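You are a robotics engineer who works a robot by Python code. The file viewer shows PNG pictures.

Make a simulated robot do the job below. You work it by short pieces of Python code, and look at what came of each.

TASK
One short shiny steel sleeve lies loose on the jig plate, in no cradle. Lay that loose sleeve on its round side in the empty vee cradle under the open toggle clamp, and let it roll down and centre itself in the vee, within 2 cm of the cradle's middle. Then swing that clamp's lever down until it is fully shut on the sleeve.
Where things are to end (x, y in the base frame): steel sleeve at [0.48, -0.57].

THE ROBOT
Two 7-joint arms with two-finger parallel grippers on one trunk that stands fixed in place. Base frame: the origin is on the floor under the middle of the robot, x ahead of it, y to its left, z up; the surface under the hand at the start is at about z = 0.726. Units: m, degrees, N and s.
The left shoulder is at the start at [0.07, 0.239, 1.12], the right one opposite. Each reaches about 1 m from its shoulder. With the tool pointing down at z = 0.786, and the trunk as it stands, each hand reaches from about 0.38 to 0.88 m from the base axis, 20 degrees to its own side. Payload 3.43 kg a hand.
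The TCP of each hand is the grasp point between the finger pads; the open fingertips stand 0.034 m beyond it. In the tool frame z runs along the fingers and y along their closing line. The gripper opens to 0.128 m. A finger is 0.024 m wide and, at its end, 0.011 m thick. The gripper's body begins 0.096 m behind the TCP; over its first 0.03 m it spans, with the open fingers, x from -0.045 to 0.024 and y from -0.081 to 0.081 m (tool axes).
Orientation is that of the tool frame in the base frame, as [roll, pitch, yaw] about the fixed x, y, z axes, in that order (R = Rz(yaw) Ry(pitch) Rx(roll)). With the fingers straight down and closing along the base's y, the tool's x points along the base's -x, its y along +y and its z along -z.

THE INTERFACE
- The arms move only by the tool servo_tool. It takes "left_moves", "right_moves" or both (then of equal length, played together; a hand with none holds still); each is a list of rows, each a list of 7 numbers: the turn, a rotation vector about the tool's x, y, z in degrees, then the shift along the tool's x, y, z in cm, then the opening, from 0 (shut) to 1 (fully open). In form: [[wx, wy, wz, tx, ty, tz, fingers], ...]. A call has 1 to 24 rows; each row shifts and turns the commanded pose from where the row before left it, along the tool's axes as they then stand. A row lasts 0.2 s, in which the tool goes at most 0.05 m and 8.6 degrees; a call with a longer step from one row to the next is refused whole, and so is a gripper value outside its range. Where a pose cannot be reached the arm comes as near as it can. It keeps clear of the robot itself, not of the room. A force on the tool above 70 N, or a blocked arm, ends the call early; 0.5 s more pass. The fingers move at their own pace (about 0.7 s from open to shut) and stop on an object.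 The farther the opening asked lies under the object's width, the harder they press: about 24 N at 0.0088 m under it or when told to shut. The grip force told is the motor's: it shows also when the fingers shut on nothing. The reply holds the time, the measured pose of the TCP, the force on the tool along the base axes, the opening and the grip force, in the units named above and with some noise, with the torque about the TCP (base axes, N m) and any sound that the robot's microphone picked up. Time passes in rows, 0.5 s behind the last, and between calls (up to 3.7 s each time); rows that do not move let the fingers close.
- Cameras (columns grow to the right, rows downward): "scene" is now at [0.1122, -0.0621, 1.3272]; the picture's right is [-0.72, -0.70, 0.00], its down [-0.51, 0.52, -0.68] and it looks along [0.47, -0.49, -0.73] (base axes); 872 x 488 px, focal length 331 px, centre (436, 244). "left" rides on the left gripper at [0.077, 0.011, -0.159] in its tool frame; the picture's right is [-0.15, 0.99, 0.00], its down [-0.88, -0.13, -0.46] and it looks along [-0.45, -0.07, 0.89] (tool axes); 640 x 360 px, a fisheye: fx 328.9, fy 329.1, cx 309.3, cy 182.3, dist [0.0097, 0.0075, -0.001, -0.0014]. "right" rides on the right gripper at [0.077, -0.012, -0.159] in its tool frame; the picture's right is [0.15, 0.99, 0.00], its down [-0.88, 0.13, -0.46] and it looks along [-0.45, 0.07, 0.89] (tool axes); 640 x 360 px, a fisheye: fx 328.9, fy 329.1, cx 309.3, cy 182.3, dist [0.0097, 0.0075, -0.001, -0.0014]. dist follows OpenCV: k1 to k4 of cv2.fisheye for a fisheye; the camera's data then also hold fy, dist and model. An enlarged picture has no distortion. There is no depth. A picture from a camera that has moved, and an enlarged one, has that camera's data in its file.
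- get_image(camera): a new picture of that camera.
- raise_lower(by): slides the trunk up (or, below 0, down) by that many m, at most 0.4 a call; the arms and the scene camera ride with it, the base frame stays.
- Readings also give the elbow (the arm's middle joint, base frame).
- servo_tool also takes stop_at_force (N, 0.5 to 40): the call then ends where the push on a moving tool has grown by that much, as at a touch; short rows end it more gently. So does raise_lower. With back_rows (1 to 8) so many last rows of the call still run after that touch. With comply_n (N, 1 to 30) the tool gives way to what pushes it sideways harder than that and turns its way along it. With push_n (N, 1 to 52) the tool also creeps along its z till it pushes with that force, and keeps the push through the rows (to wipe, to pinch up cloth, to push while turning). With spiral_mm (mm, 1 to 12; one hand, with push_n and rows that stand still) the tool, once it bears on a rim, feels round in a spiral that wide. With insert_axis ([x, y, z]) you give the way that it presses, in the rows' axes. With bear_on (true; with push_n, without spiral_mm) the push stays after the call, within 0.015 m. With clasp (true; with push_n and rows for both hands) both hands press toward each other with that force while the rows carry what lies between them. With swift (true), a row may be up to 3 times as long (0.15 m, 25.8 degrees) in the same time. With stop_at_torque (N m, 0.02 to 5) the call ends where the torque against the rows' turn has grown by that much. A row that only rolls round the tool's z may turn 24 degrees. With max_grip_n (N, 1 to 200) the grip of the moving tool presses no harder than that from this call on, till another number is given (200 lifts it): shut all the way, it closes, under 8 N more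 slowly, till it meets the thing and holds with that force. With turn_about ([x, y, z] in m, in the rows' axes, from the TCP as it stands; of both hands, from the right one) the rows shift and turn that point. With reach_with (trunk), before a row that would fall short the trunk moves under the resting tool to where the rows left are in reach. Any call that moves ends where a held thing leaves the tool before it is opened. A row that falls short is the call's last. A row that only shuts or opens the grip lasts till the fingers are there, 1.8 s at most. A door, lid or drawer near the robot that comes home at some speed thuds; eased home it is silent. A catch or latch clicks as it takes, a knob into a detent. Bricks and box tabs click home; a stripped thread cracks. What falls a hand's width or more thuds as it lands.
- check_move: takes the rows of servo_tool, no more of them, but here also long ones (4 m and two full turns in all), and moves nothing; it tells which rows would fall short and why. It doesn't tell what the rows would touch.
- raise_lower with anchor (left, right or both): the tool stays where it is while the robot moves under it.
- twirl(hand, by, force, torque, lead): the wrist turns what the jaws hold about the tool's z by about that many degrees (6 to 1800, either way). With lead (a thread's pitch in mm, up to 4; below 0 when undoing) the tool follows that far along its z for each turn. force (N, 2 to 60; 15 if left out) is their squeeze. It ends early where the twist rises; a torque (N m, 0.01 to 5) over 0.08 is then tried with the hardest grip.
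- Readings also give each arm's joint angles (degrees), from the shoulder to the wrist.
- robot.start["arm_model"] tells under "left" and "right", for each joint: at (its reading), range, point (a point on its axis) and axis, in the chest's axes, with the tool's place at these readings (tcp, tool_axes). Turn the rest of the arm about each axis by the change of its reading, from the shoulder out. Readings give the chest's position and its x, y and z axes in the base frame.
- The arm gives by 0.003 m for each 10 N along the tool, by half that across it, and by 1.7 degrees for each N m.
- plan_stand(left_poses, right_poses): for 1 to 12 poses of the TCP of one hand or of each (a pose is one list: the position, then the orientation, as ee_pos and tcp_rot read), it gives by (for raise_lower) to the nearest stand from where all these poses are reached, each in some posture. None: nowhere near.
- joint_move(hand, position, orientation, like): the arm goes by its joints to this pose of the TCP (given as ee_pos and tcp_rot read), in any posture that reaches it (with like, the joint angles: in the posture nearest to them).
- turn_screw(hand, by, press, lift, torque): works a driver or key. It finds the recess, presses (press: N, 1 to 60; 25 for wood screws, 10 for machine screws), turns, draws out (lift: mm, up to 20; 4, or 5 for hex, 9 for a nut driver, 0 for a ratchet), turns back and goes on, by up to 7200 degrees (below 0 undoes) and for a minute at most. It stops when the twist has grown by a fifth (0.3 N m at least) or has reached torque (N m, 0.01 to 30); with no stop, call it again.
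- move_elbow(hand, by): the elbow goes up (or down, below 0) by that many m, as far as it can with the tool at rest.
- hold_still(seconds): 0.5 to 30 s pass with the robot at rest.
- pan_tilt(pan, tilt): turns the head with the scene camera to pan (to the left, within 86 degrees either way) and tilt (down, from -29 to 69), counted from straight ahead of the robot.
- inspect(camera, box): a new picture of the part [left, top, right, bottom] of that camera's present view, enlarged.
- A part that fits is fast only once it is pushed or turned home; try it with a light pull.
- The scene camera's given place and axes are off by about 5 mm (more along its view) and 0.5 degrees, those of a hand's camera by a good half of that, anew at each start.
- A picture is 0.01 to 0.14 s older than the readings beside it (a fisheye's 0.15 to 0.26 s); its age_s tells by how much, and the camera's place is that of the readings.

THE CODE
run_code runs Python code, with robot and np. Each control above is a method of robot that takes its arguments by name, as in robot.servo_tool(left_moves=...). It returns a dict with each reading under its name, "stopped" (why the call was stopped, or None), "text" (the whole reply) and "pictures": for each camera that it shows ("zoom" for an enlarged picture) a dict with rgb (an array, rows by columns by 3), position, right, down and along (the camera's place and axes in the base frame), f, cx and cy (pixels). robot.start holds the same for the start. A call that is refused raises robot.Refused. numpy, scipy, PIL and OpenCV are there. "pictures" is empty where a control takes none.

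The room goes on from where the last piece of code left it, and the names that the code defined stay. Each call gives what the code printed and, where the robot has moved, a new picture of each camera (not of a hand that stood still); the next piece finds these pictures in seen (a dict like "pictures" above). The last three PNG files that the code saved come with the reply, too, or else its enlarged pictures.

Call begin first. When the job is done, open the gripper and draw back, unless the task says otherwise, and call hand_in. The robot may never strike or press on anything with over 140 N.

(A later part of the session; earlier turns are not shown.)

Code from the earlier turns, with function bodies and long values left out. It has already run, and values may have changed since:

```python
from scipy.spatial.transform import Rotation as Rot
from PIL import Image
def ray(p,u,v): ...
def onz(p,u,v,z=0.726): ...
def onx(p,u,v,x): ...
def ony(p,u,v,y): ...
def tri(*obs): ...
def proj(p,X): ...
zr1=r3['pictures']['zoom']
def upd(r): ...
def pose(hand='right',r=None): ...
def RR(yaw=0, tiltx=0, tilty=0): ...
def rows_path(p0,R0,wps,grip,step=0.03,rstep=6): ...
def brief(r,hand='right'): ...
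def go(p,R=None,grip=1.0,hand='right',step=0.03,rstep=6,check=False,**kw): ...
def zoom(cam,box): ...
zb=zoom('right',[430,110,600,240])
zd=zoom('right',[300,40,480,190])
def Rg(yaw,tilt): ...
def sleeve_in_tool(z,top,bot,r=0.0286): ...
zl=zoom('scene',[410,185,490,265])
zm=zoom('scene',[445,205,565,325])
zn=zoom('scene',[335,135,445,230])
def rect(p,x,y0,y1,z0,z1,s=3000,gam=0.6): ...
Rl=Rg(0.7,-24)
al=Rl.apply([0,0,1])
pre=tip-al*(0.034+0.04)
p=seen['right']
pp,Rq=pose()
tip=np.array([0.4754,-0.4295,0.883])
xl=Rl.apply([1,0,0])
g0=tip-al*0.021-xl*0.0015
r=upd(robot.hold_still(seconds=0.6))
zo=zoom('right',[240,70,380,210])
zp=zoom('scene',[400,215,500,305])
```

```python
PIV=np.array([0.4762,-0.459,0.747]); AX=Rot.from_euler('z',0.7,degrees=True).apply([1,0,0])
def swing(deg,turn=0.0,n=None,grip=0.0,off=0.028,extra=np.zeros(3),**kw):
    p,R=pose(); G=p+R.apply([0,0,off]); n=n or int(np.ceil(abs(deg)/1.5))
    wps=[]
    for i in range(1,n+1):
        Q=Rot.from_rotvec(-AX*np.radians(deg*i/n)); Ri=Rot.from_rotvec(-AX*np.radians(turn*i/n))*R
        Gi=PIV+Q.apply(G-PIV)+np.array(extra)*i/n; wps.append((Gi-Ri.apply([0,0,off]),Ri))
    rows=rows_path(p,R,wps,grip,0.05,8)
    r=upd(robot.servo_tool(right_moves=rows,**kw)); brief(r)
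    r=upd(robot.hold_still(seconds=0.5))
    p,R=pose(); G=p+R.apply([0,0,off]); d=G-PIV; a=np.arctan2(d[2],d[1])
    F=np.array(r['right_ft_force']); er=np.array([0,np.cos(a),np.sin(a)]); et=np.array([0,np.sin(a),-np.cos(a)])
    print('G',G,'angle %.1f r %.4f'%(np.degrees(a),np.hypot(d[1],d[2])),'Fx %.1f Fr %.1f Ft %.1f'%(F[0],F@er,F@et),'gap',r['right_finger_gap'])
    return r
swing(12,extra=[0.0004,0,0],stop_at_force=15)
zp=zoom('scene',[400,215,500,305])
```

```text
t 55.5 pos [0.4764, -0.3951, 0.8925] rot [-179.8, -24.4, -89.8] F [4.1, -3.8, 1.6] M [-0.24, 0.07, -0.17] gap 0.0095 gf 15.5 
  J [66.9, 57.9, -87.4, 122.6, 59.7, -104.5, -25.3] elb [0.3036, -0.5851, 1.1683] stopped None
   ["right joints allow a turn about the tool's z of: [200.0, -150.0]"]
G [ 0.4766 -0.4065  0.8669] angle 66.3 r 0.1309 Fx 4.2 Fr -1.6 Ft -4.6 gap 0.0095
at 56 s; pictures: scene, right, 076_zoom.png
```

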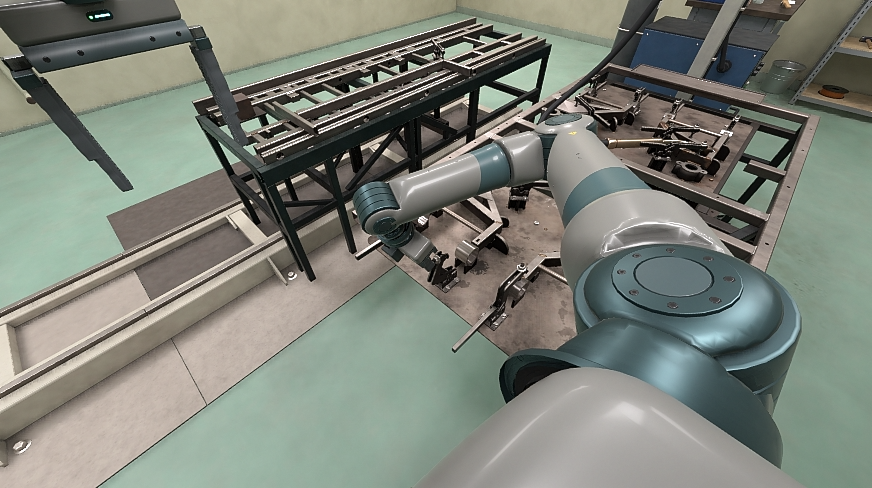

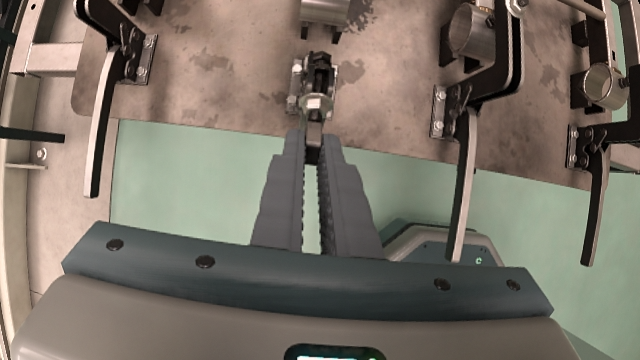

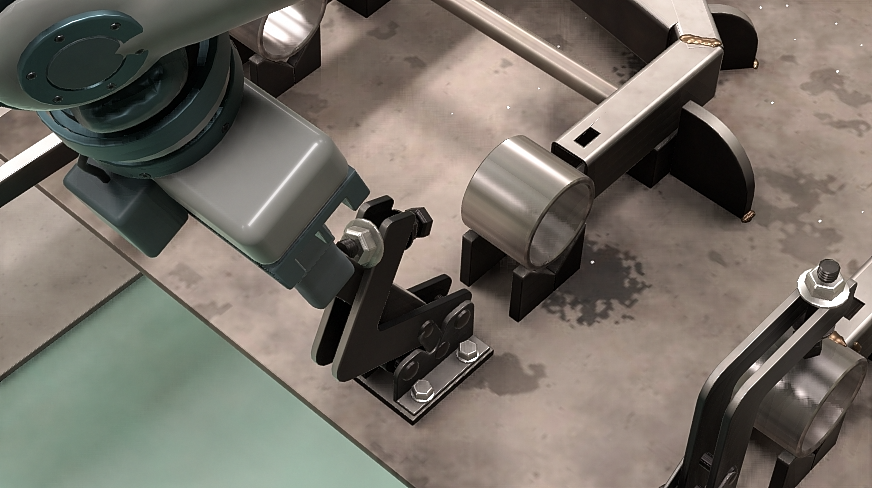

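```python
swing(18,turn=4,extra=[0.0008,0,0],stop_at_force=15)
zp=zoom('scene',[390,215,500,315])
```

```text
t 59.0 pos [0.4764, -0.3586, 0.8697] rot [-179.7, -28.3, -89.5] F [4.8, -3.9, 2.0] M [-0.22, 0.09, -0.13] gap 0.0095 gf 15.2 
  J [70.0, 50.7, -96.2, 121.2, 58.8, -105.5, -17.3] elb [0.3472, -0.5519, 1.1618] stopped None
   ["right joints allow a turn about the tool's z of: [190.0, -160.0]"]
G [ 0.4767 -0.3718  0.8449] angle 48.3 r 0.1312 Fx 4.9 Fr -1.2 Ft -3.6 gap 0.0095
at 60 s; pictures: scene, right, 080_zoom.png
```

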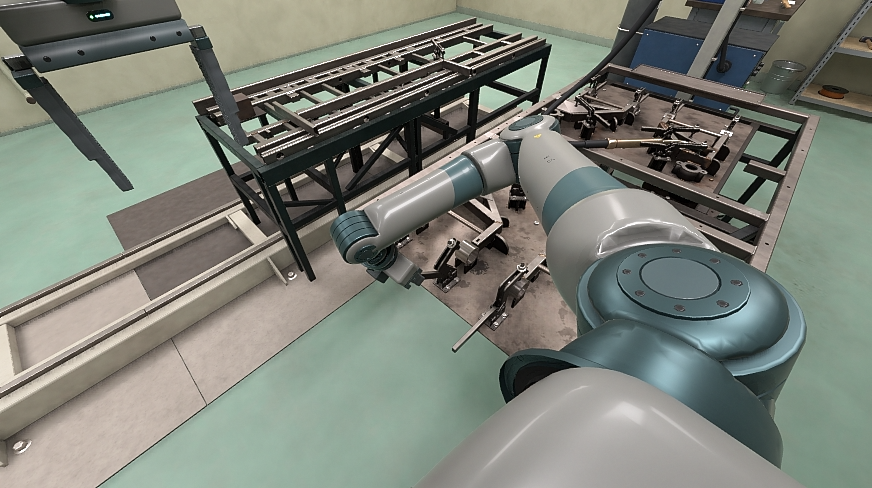

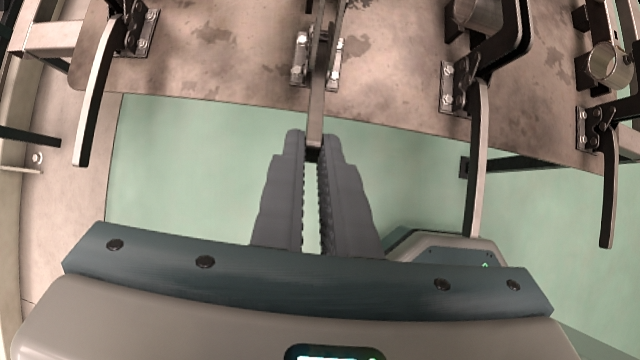

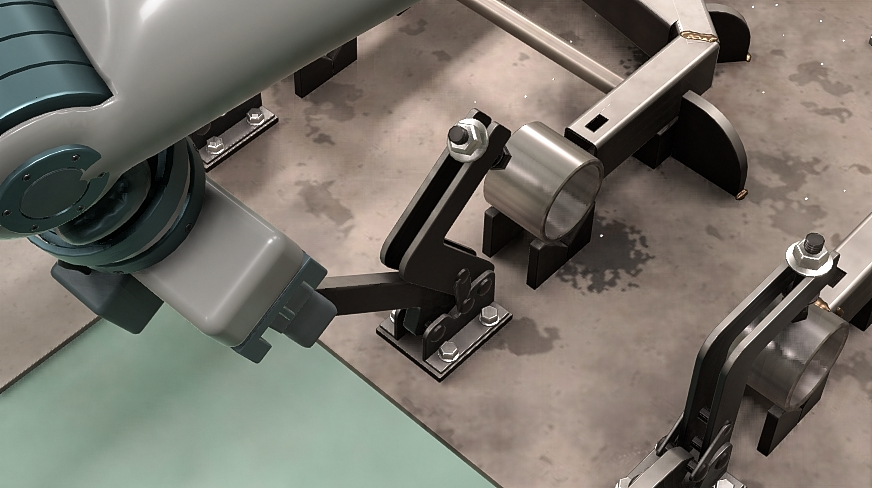

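```python
swing(18,turn=2,extra=[0.0006,-0.001,-0.0005],stop_at_force=10)
zp=zoom('scene',[390,215,500,315])
zo=zoom('right',[240,40,380,180])
```

```text
t 62.4 pos [0.4771, -0.3312, 0.8401] rot [-179.5, -30.0, -89.7] F [5.5, -0.7, 3.1] M [-0.22, 0.09, -0.03] gap 0.0098 gf 15.4 
  J [70.3, 45.0, -101.8, 118.3, 57.8, -104.3, -12.1] elb [0.3728, -0.5189, 1.1497] stopped None
   ["right joints allow a turn about the tool's z of: [190.0, -170.0]"]
G [ 0.4774 -0.3451  0.8158] angle 31.1 r 0.1330 Fx 6.3 Fr 1.3 Ft -2.4 gap 0.0097
at 63 s; pictures: scene, right, 084_zoom.png, 085_zoom.png
```

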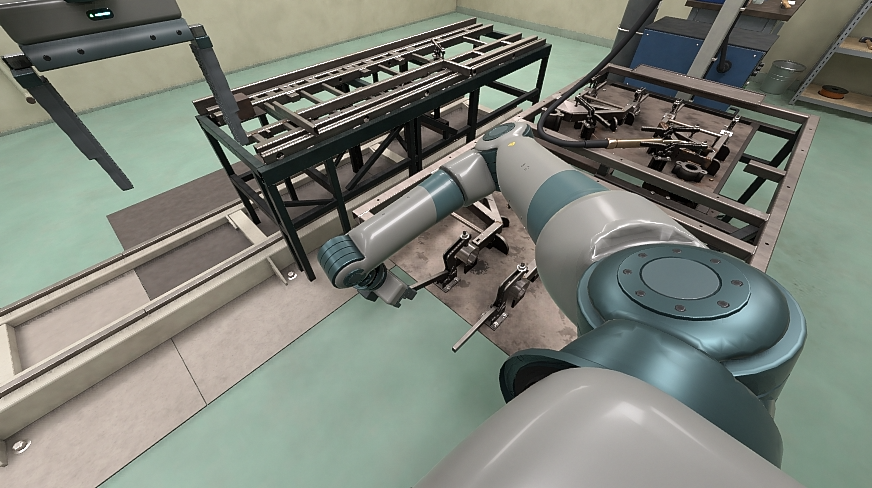

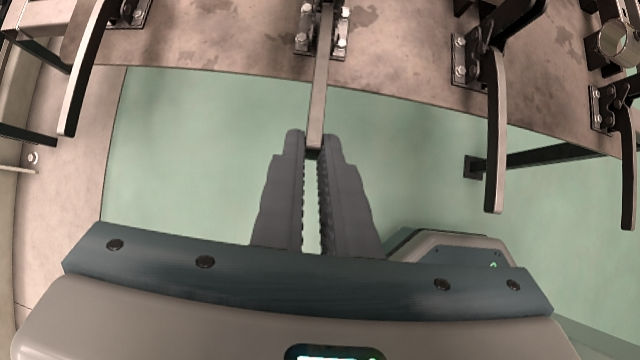

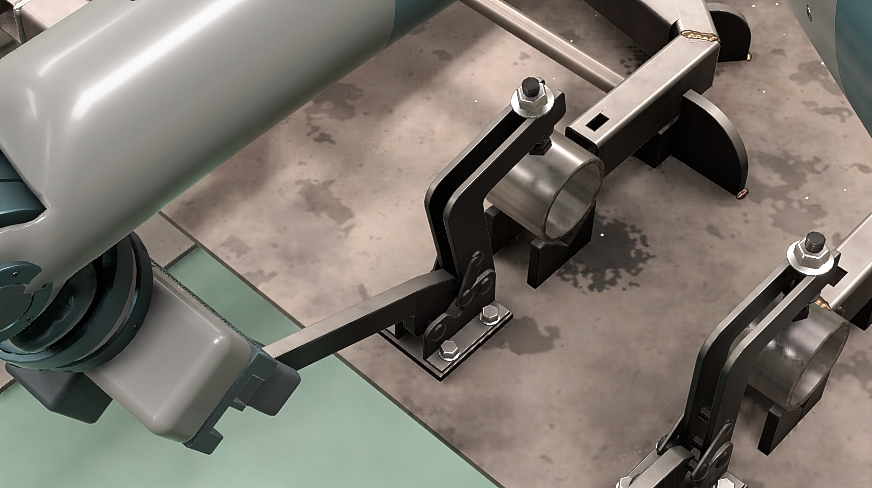

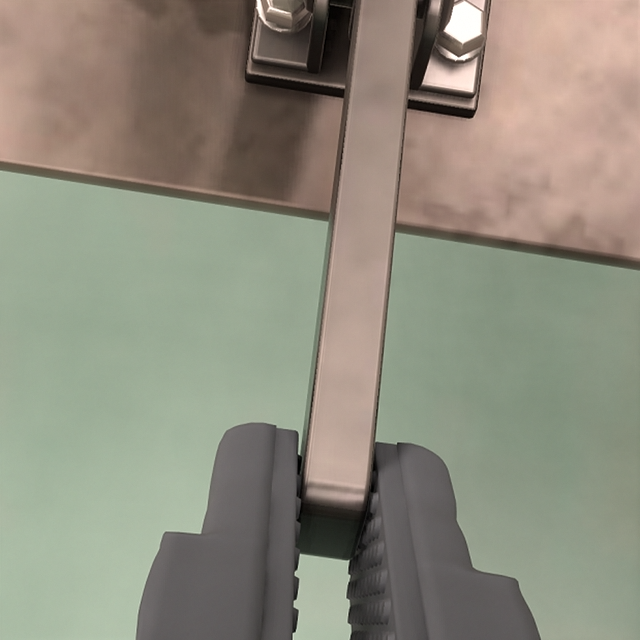

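```python
r=upd(robot.servo_tool(right_moves=[[0,0,0,0,0,0,0.25]]*3)); brief(r)
p0,R0=pose()
go(p0-R0.apply([0,0,1])*0.06,None,grip=0.25,step=0.015)
Rv=RR(0.7)
go([0.478,-0.3625,0.915],Rv,grip=0.0,check=True)
go([0.478,-0.3625,0.915],Rv,grip=0.0,max_grip_n=200)
zp=zoom('scene',[390,215,500,315])
```

```text
t 64.3 pos [0.4774, -0.3311, 0.8396] rot [-179.4, -30.4, -89.8] F [0.4, -0.5, 0.3] M [0.02, -0.03, -0.02] gap 0.0317 gf 0.0 
  J [70.2, 44.8, -101.8, 118.0, 57.7, -104.4, -12.0] elb [0.3757, -0.5161, 1.1516] stopped None
   ["right joints allow a turn about the tool's z of: [190.0, -170.0]"]
t 65.8 pos [0.4732, -0.3004, 0.8883] rot [-179.8, -30.0, -89.1] F [0.2, 0.1, -0.6] M [0.0, 0.0, 0.01] gap 0.0317 gf 0.0 
  J [82.6, 40.7, -110.0, 122.2, 68.2, -102.4, -5.2] elb [0.4104, -0.4937, 1.2073] stopped None
   ["right joints allow a turn about the tool's z of: [180.0, -170.0]"]
every row is in reach
t 70.0 pos [0.4792, -0.3628, 0.9154] rot [-180.0, -0.2, -179.7] F [-0.2, 0.6, 0.8] M [0.02, 0.03, -0.01] gap 0.0 gf 18.6 
  J [77.9, 66.5, -93.4, 122.0, 78.1, -80.5, 56.3] elb [0.267, -0.6166, 1.2196] stopped None
   ["right joints allow a turn about the tool's z of: [110.0, -230.0]"]
at 70 s; pictures: scene, right, 091_zoom.png
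```

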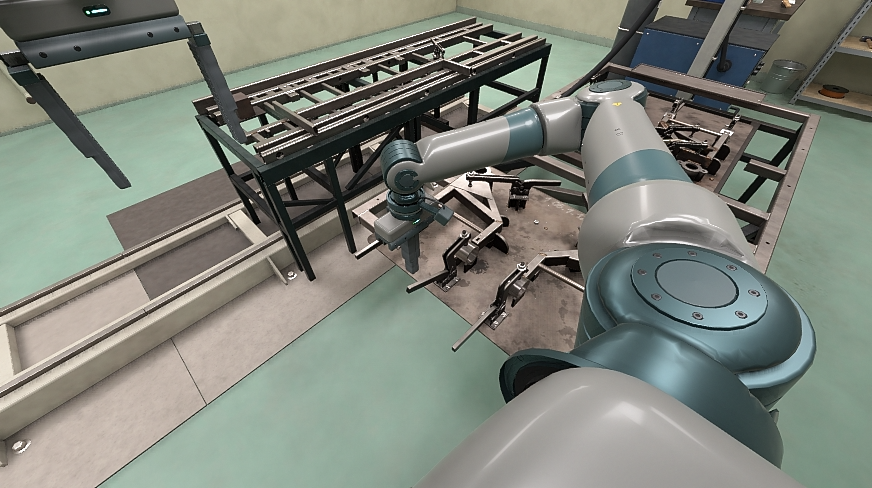

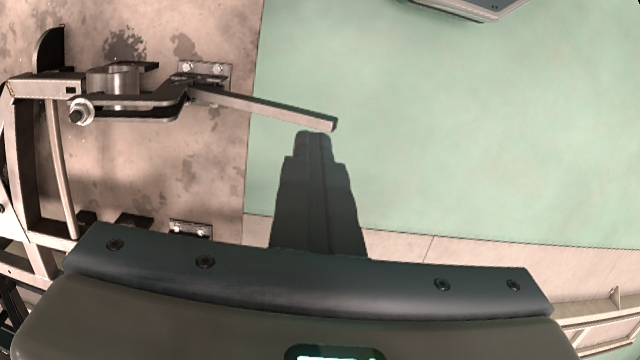

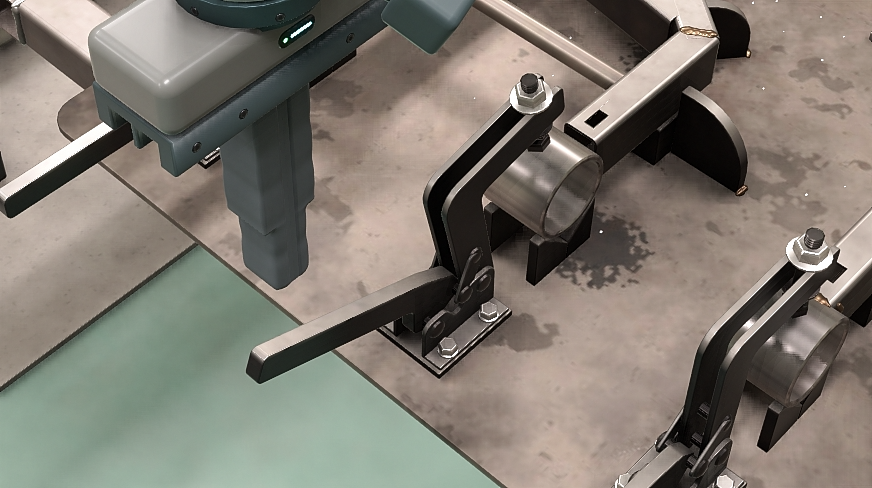

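```python
p=seen['right']
print('end top',tri((p,331,126),(zp,255,354)), onx(p,331,126,0.478))
go([0.478,-0.361,0.872],Rv,grip=0.0,step=0.012,stop_at_force=5)
go([0.478,-0.360,0.848],Rv,grip=0.0,step=0.002,stop_at_force=3)
zp=zoom('scene',[390,215,500,315])
```

```text
end top (array([ 0.4764, -0.3447,  0.8275]), [0.0016, 0.0016]) [ 0.478  -0.3442  0.8168]
t 72.2 pos [0.4769, -0.3611, 0.873] rot [-179.7, 0.0, -179.0] F [0.1, 0.8, -1.4] M [0.0, 0.0, 0.03] gap 0.0 gf 18.5 
  J [73.3, 65.2, -94.9, 120.2, 73.1, -76.7, 56.5] elb [0.2711, -0.6157, 1.2002] stopped None
   ["right joints allow a turn about the tool's z of: [120.0, -230.0]"]
t 74.4 pos [0.4779, -0.3607, 0.8611] rot [179.9, 0.3, -179.1] F [0.3, 0.8, 0.2] M [0.05, 0.01, 0.05] gap 0.0 gf 18.8 
  J [72.0, 64.9, -95.0, 119.4, 72.0, -75.2, 56.3] elb [0.2704, -0.6157, 1.194] stopped stopped in row 8 (right hand): the force on the tool changed by as much as was asked; the commanded pose now lies on the row's line, as far along as the tool got
   ["right joints allow a turn about the tool's z of: [120.0, -230.0]", "stopped in row 8 (right hand): the force on the tool changed by as much as was asked; the commanded pose now lies on the row's line, as far along as the tool got"]
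at 74 s; pictures: scene, right, 095_zoom.png
```

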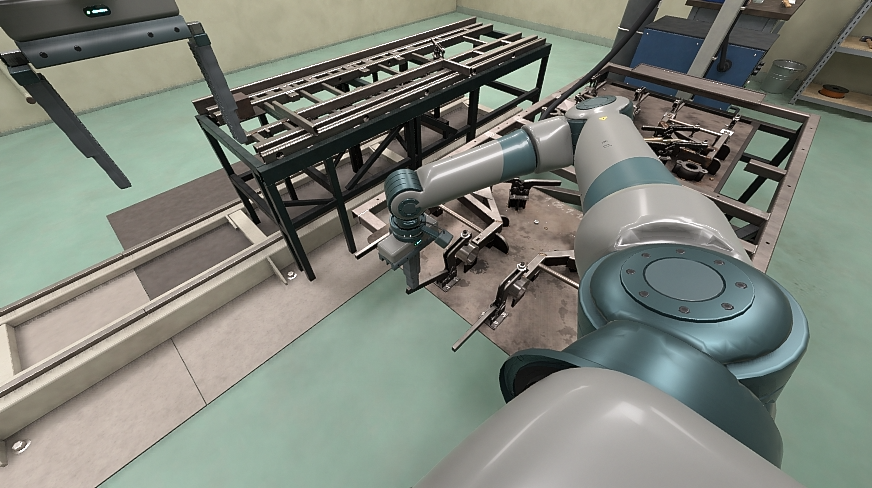

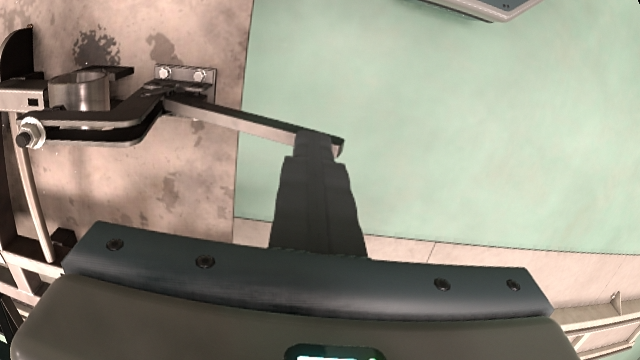

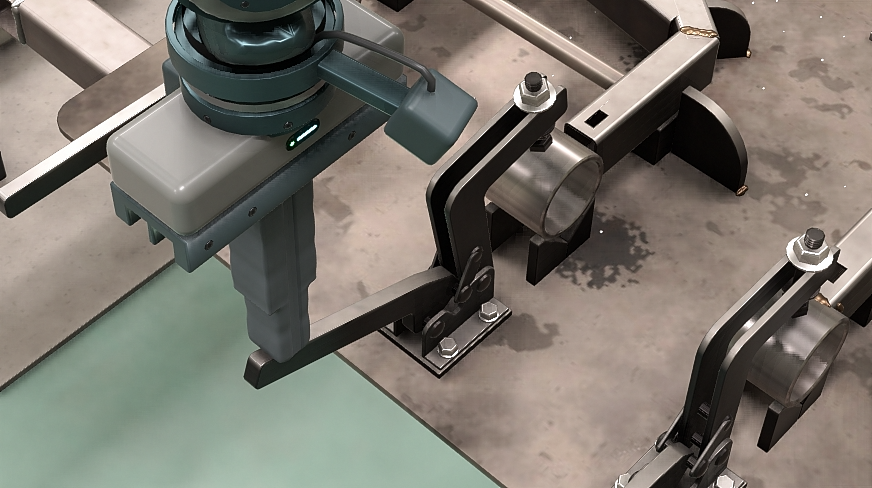

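```python
swing(12,off=0.034,n=12,extra=[0,-0.001,0],stop_at_force=30)
zp=zoom('scene',[390,215,500,315])
```

```text
t 77.2 pos [0.477, -0.3479, 0.8402] rot [-179.9, 0.4, -179.0] F [1.0, -1.8, 0.6] M [-0.01, 0.01, 0.0] gap 0.0 gf 18.7 
  J [69.8, 62.7, -95.5, 118.5, 69.5, -74.0, 58.3] elb [0.2786, -0.6031, 1.1825] stopped None
   ["right joints allow a turn about the tool's z of: [120.0, -230.0]"]
G [ 0.4772 -0.3478  0.8061] angle 28.0 r 0.1259 Fx 0.3 Fr -1.4 Ft -0.8 gap 0.0
at 78 s; pictures: scene, right, 099_zoom.png
```

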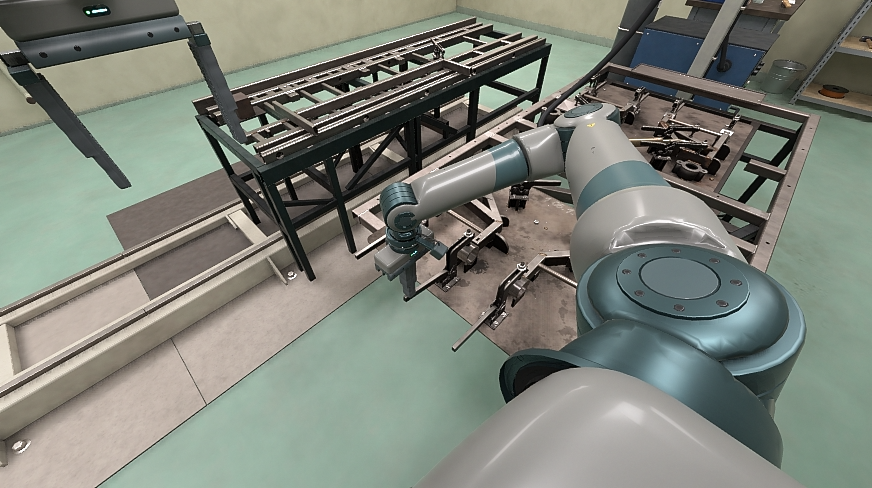

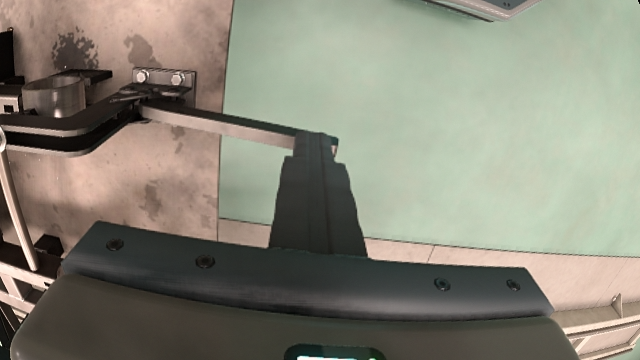

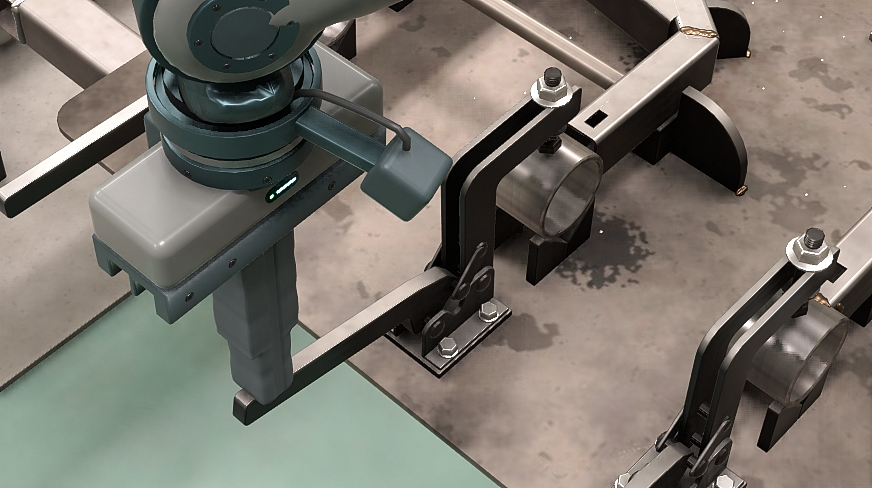

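```python
swing(9,off=0.034,n=14,extra=[0.0005,-0.003,0],stop_at_force=30)
zp=zoom('scene',[390,215,500,315])
```

```text
t 81.5 pos [0.4773, -0.3412, 0.8205] rot [179.9, 0.3, -179.1] F [0.4, -0.2, 0.0] M [0.01, 0.01, 0.0] gap 0.0 gf 19.5 
  J [67.9, 61.4, -95.9, 117.3, 67.7, -72.6, 59.0] elb [0.2876, -0.602, 1.169] stopped None
   ["right joints allow a turn about the tool's z of: [120.0, -240.0]", 'heard: click']
G [ 0.4777 -0.341   0.7867] angle 18.6 r 0.1245 Fx -0.7 Fr -0.3 Ft 0.3 gap 0.0
at 82 s; pictures: scene, right, 103_zoom.png
```

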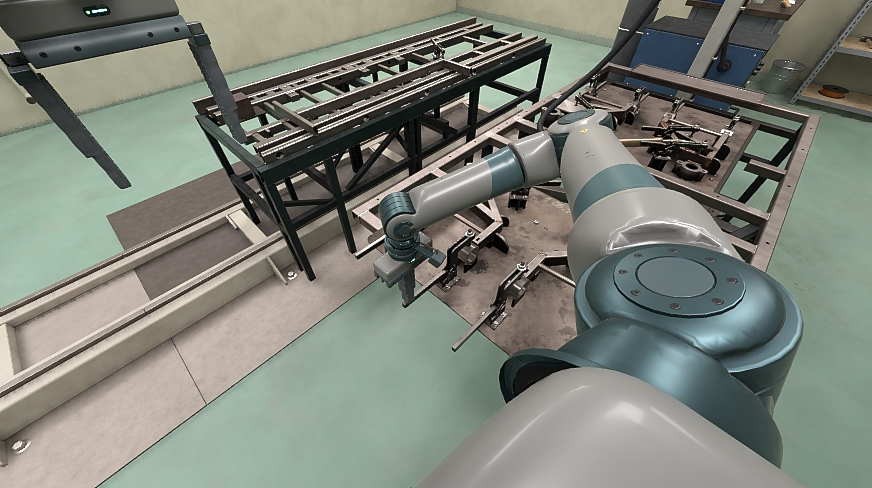

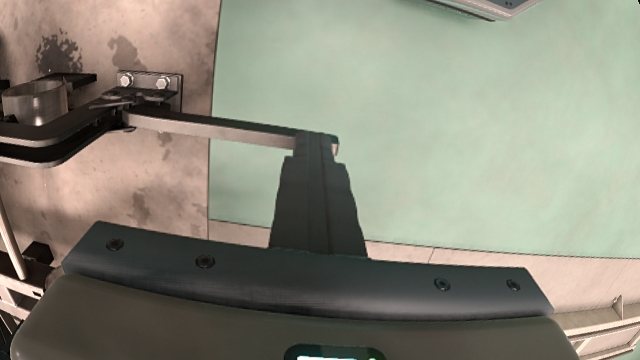

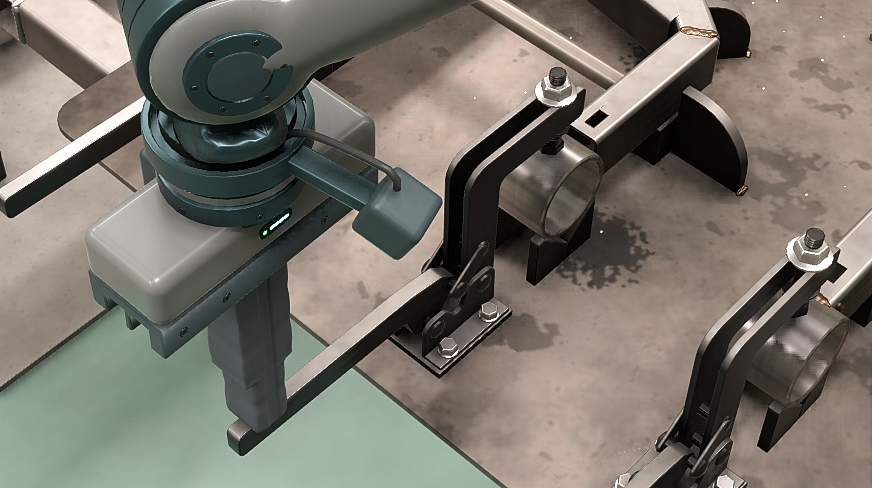

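```python
p0,_=pose()
go(p0+[0,0.001,-0.014],None,grip=0.0,step=0.001,stop_at_force=14)
r=upd(robot.hold_still(seconds=0.5)); brief(r)
zp=zoom('scene',[390,215,500,315])
```

```text
t 84.7 pos [0.4784, -0.3426, 0.8185] rot [179.9, 0.0, -179.1] F [-1.3, 0.0, 0.9] M [-0.03, 0.05, 0.0] gap 0.0 gf 18.7 
  J [67.7, 61.1, -95.8, 116.8, 67.8, -72.8, 58.7] elb [0.2876, -0.6004, 1.1704] stopped stopped in row 11 (right hand): the force on the tool changed by as much as was asked; the commanded pose now lies on the row's line, as far along as the tool got
   ["right joints allow a turn about the tool's z of: [120.0, -240.0]", "stopped in row 11 (right hand): the force on the tool changed by as much as was asked; the commanded pose now lies on the row's line, as far along as the tool got"]
t 85.2 pos [0.4789, -0.3422, 0.8186] rot [179.9, 0.1, -179.2] F [-0.7, -0.5, 0.5] M [0.02, 0.02, 0.0] gap 0.0 gf 18.6 
  J [67.7, 61.0, -95.8, 116.8, 67.8, -72.7, 58.8] elb [0.2897, -0.5968, 1.1697] stopped None
at 85 s; pictures: scene, 107_zoom.png
```

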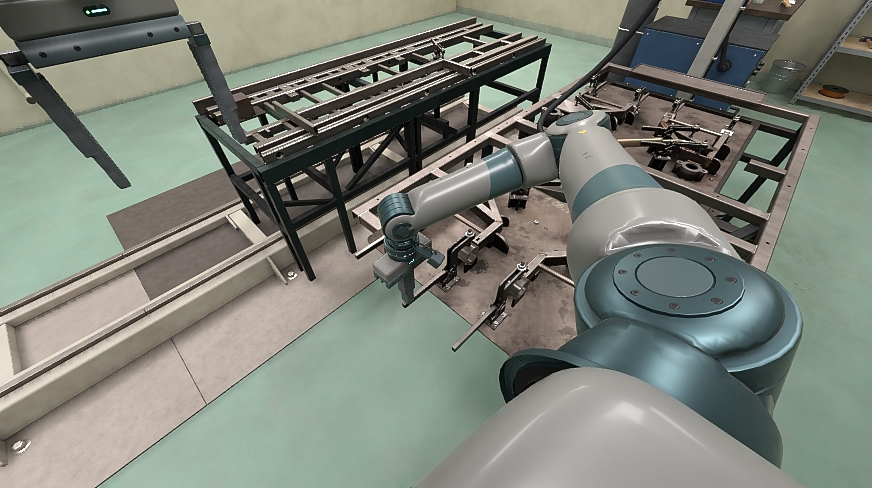

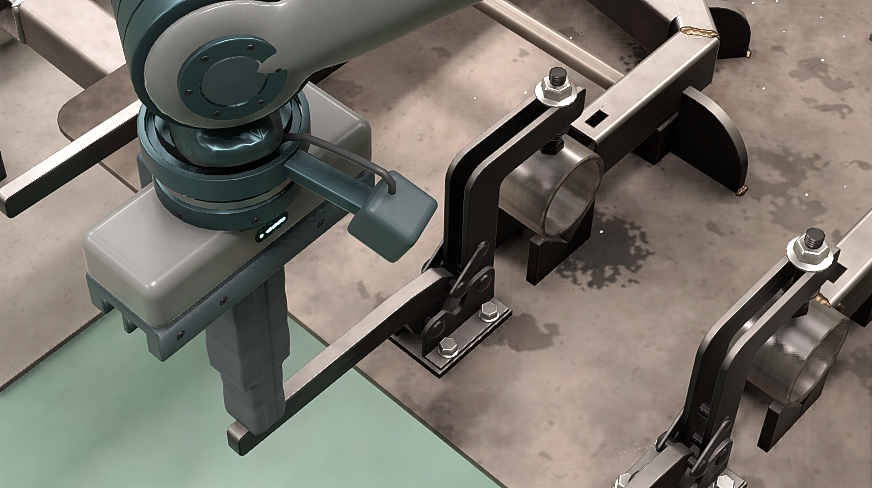

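```python
go([0.478,-0.342,0.90],Rv,grip=0.0,step=0.02)
go([0.42,-0.50,1.08],Rv,grip=1.0,step=0.03)
r=upd(robot.hold_still(seconds=2)); brief(r)
zq=zoom('scene',[390,215,500,315])
zr=zoom('right',[170,60,440,200])
Image.fromarray(rect(zq,0.4725,-0.61,-0.30,0.71,0.91)).save('a.png')
Image.fromarray(zq['rgb']).save('b.png'); Image.fromarray(zr['rgb']).save('c.png')
```

```text
t 86.8 pos [0.4768, -0.3426, 0.8986] rot [-180.0, 0.1, -179.1] F [0.0, -0.6, 0.8] M [-0.01, 0.02, 0.03] gap 0.0 gf 19.7 
  J [74.0, 63.9, -91.2, 122.5, 75.1, -80.6, 59.0] elb [0.2771, -0.6097, 1.1996] stopped None
   ["right joints allow a turn about the tool's z of: [110.0, -230.0]"]
t 89.2 pos [0.4188, -0.4979, 1.0818] rot [-180.0, 0.0, -179.4] F [-0.9, -0.5, -0.5] M [0.0, -0.02, 0.0] gap 0.1279 gf 0.0 
  J [87.6, 86.6, -77.2, 122.5, 95.2, -98.9, 35.7] elb [0.1275, -0.6649, 1.2687] stopped None
   ["right joints allow a turn about the tool's z of: [130.0, -200.0]"]
t 91.2 pos [0.4191, -0.4983, 1.0814] rot [-179.9, 0.0, -179.4] F [0.9, -0.4, 0.2] M [0.02, -0.01, -0.02] gap 0.1279 gf 0.0 
  J [87.6, 86.5, -77.3, 122.4, 95.1, -98.9, 35.7] elb [0.1268, -0.667, 1.2678] stopped None
at 91 s; pictures: scene, right, a.png, b.png, c.png
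```

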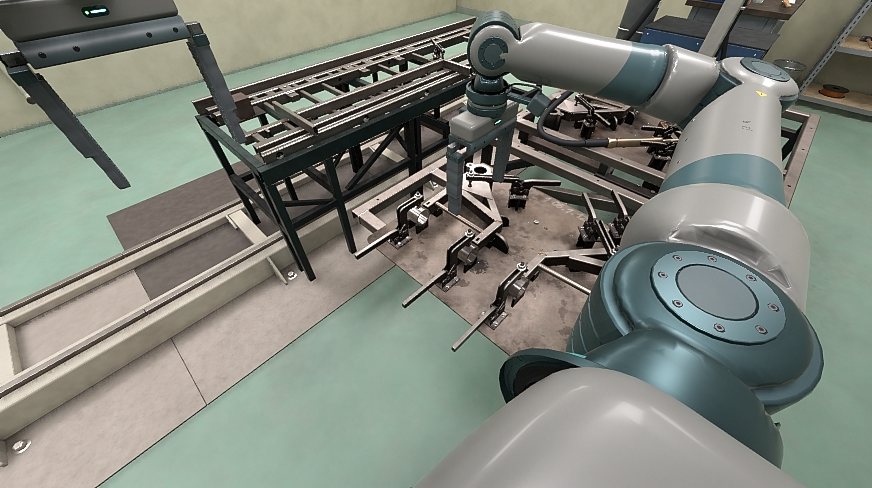

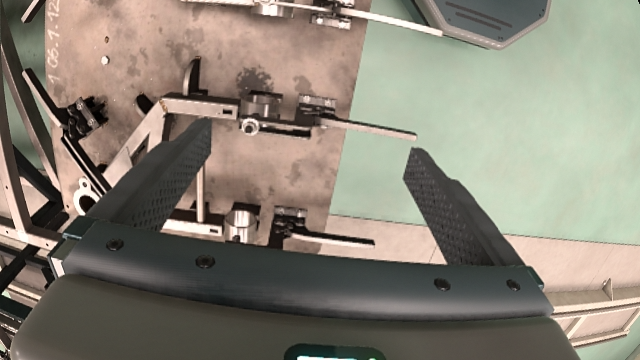

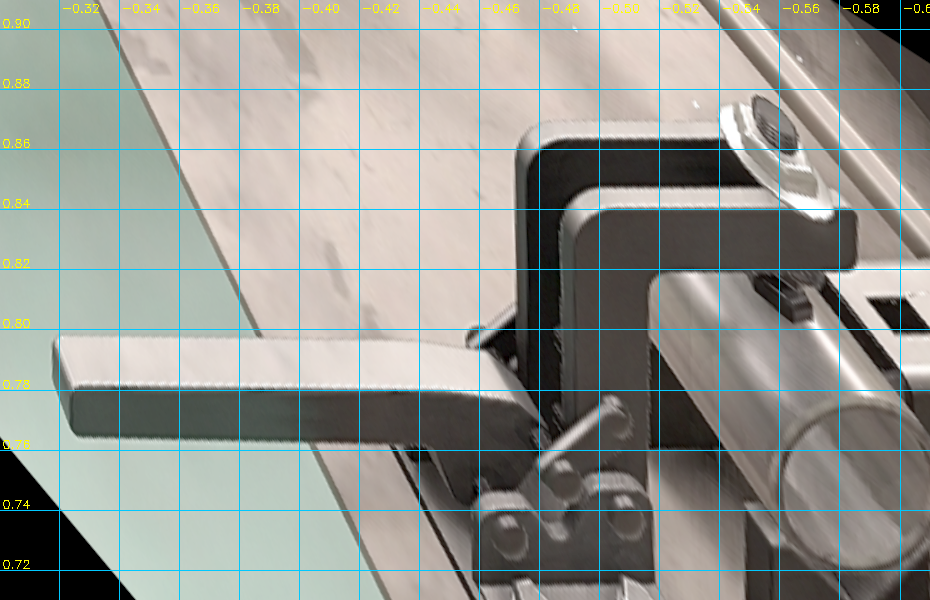

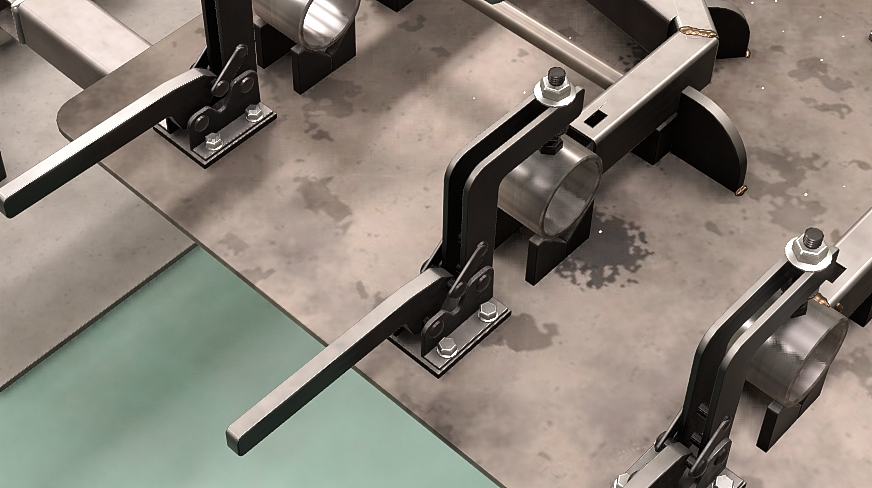

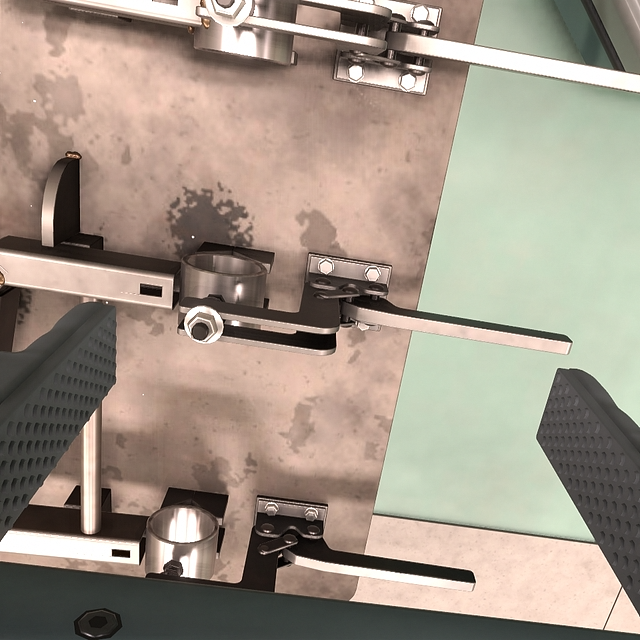

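```python
c,e=tri((zr,225,265),(zq,573,194)); print('near end-face centre',c,e,'sleeve centre',c+[0.0225,0,0])
```

```text
near end-face centre [ 0.4551 -0.5631  0.7832] [0.0005, 0.0005] sleeve centre [ 0.4776 -0.5631  0.7832]
at 91 s; pictures: none, as the robot has not moved
```

Request:
hand_in()

```text
Handed in.
```

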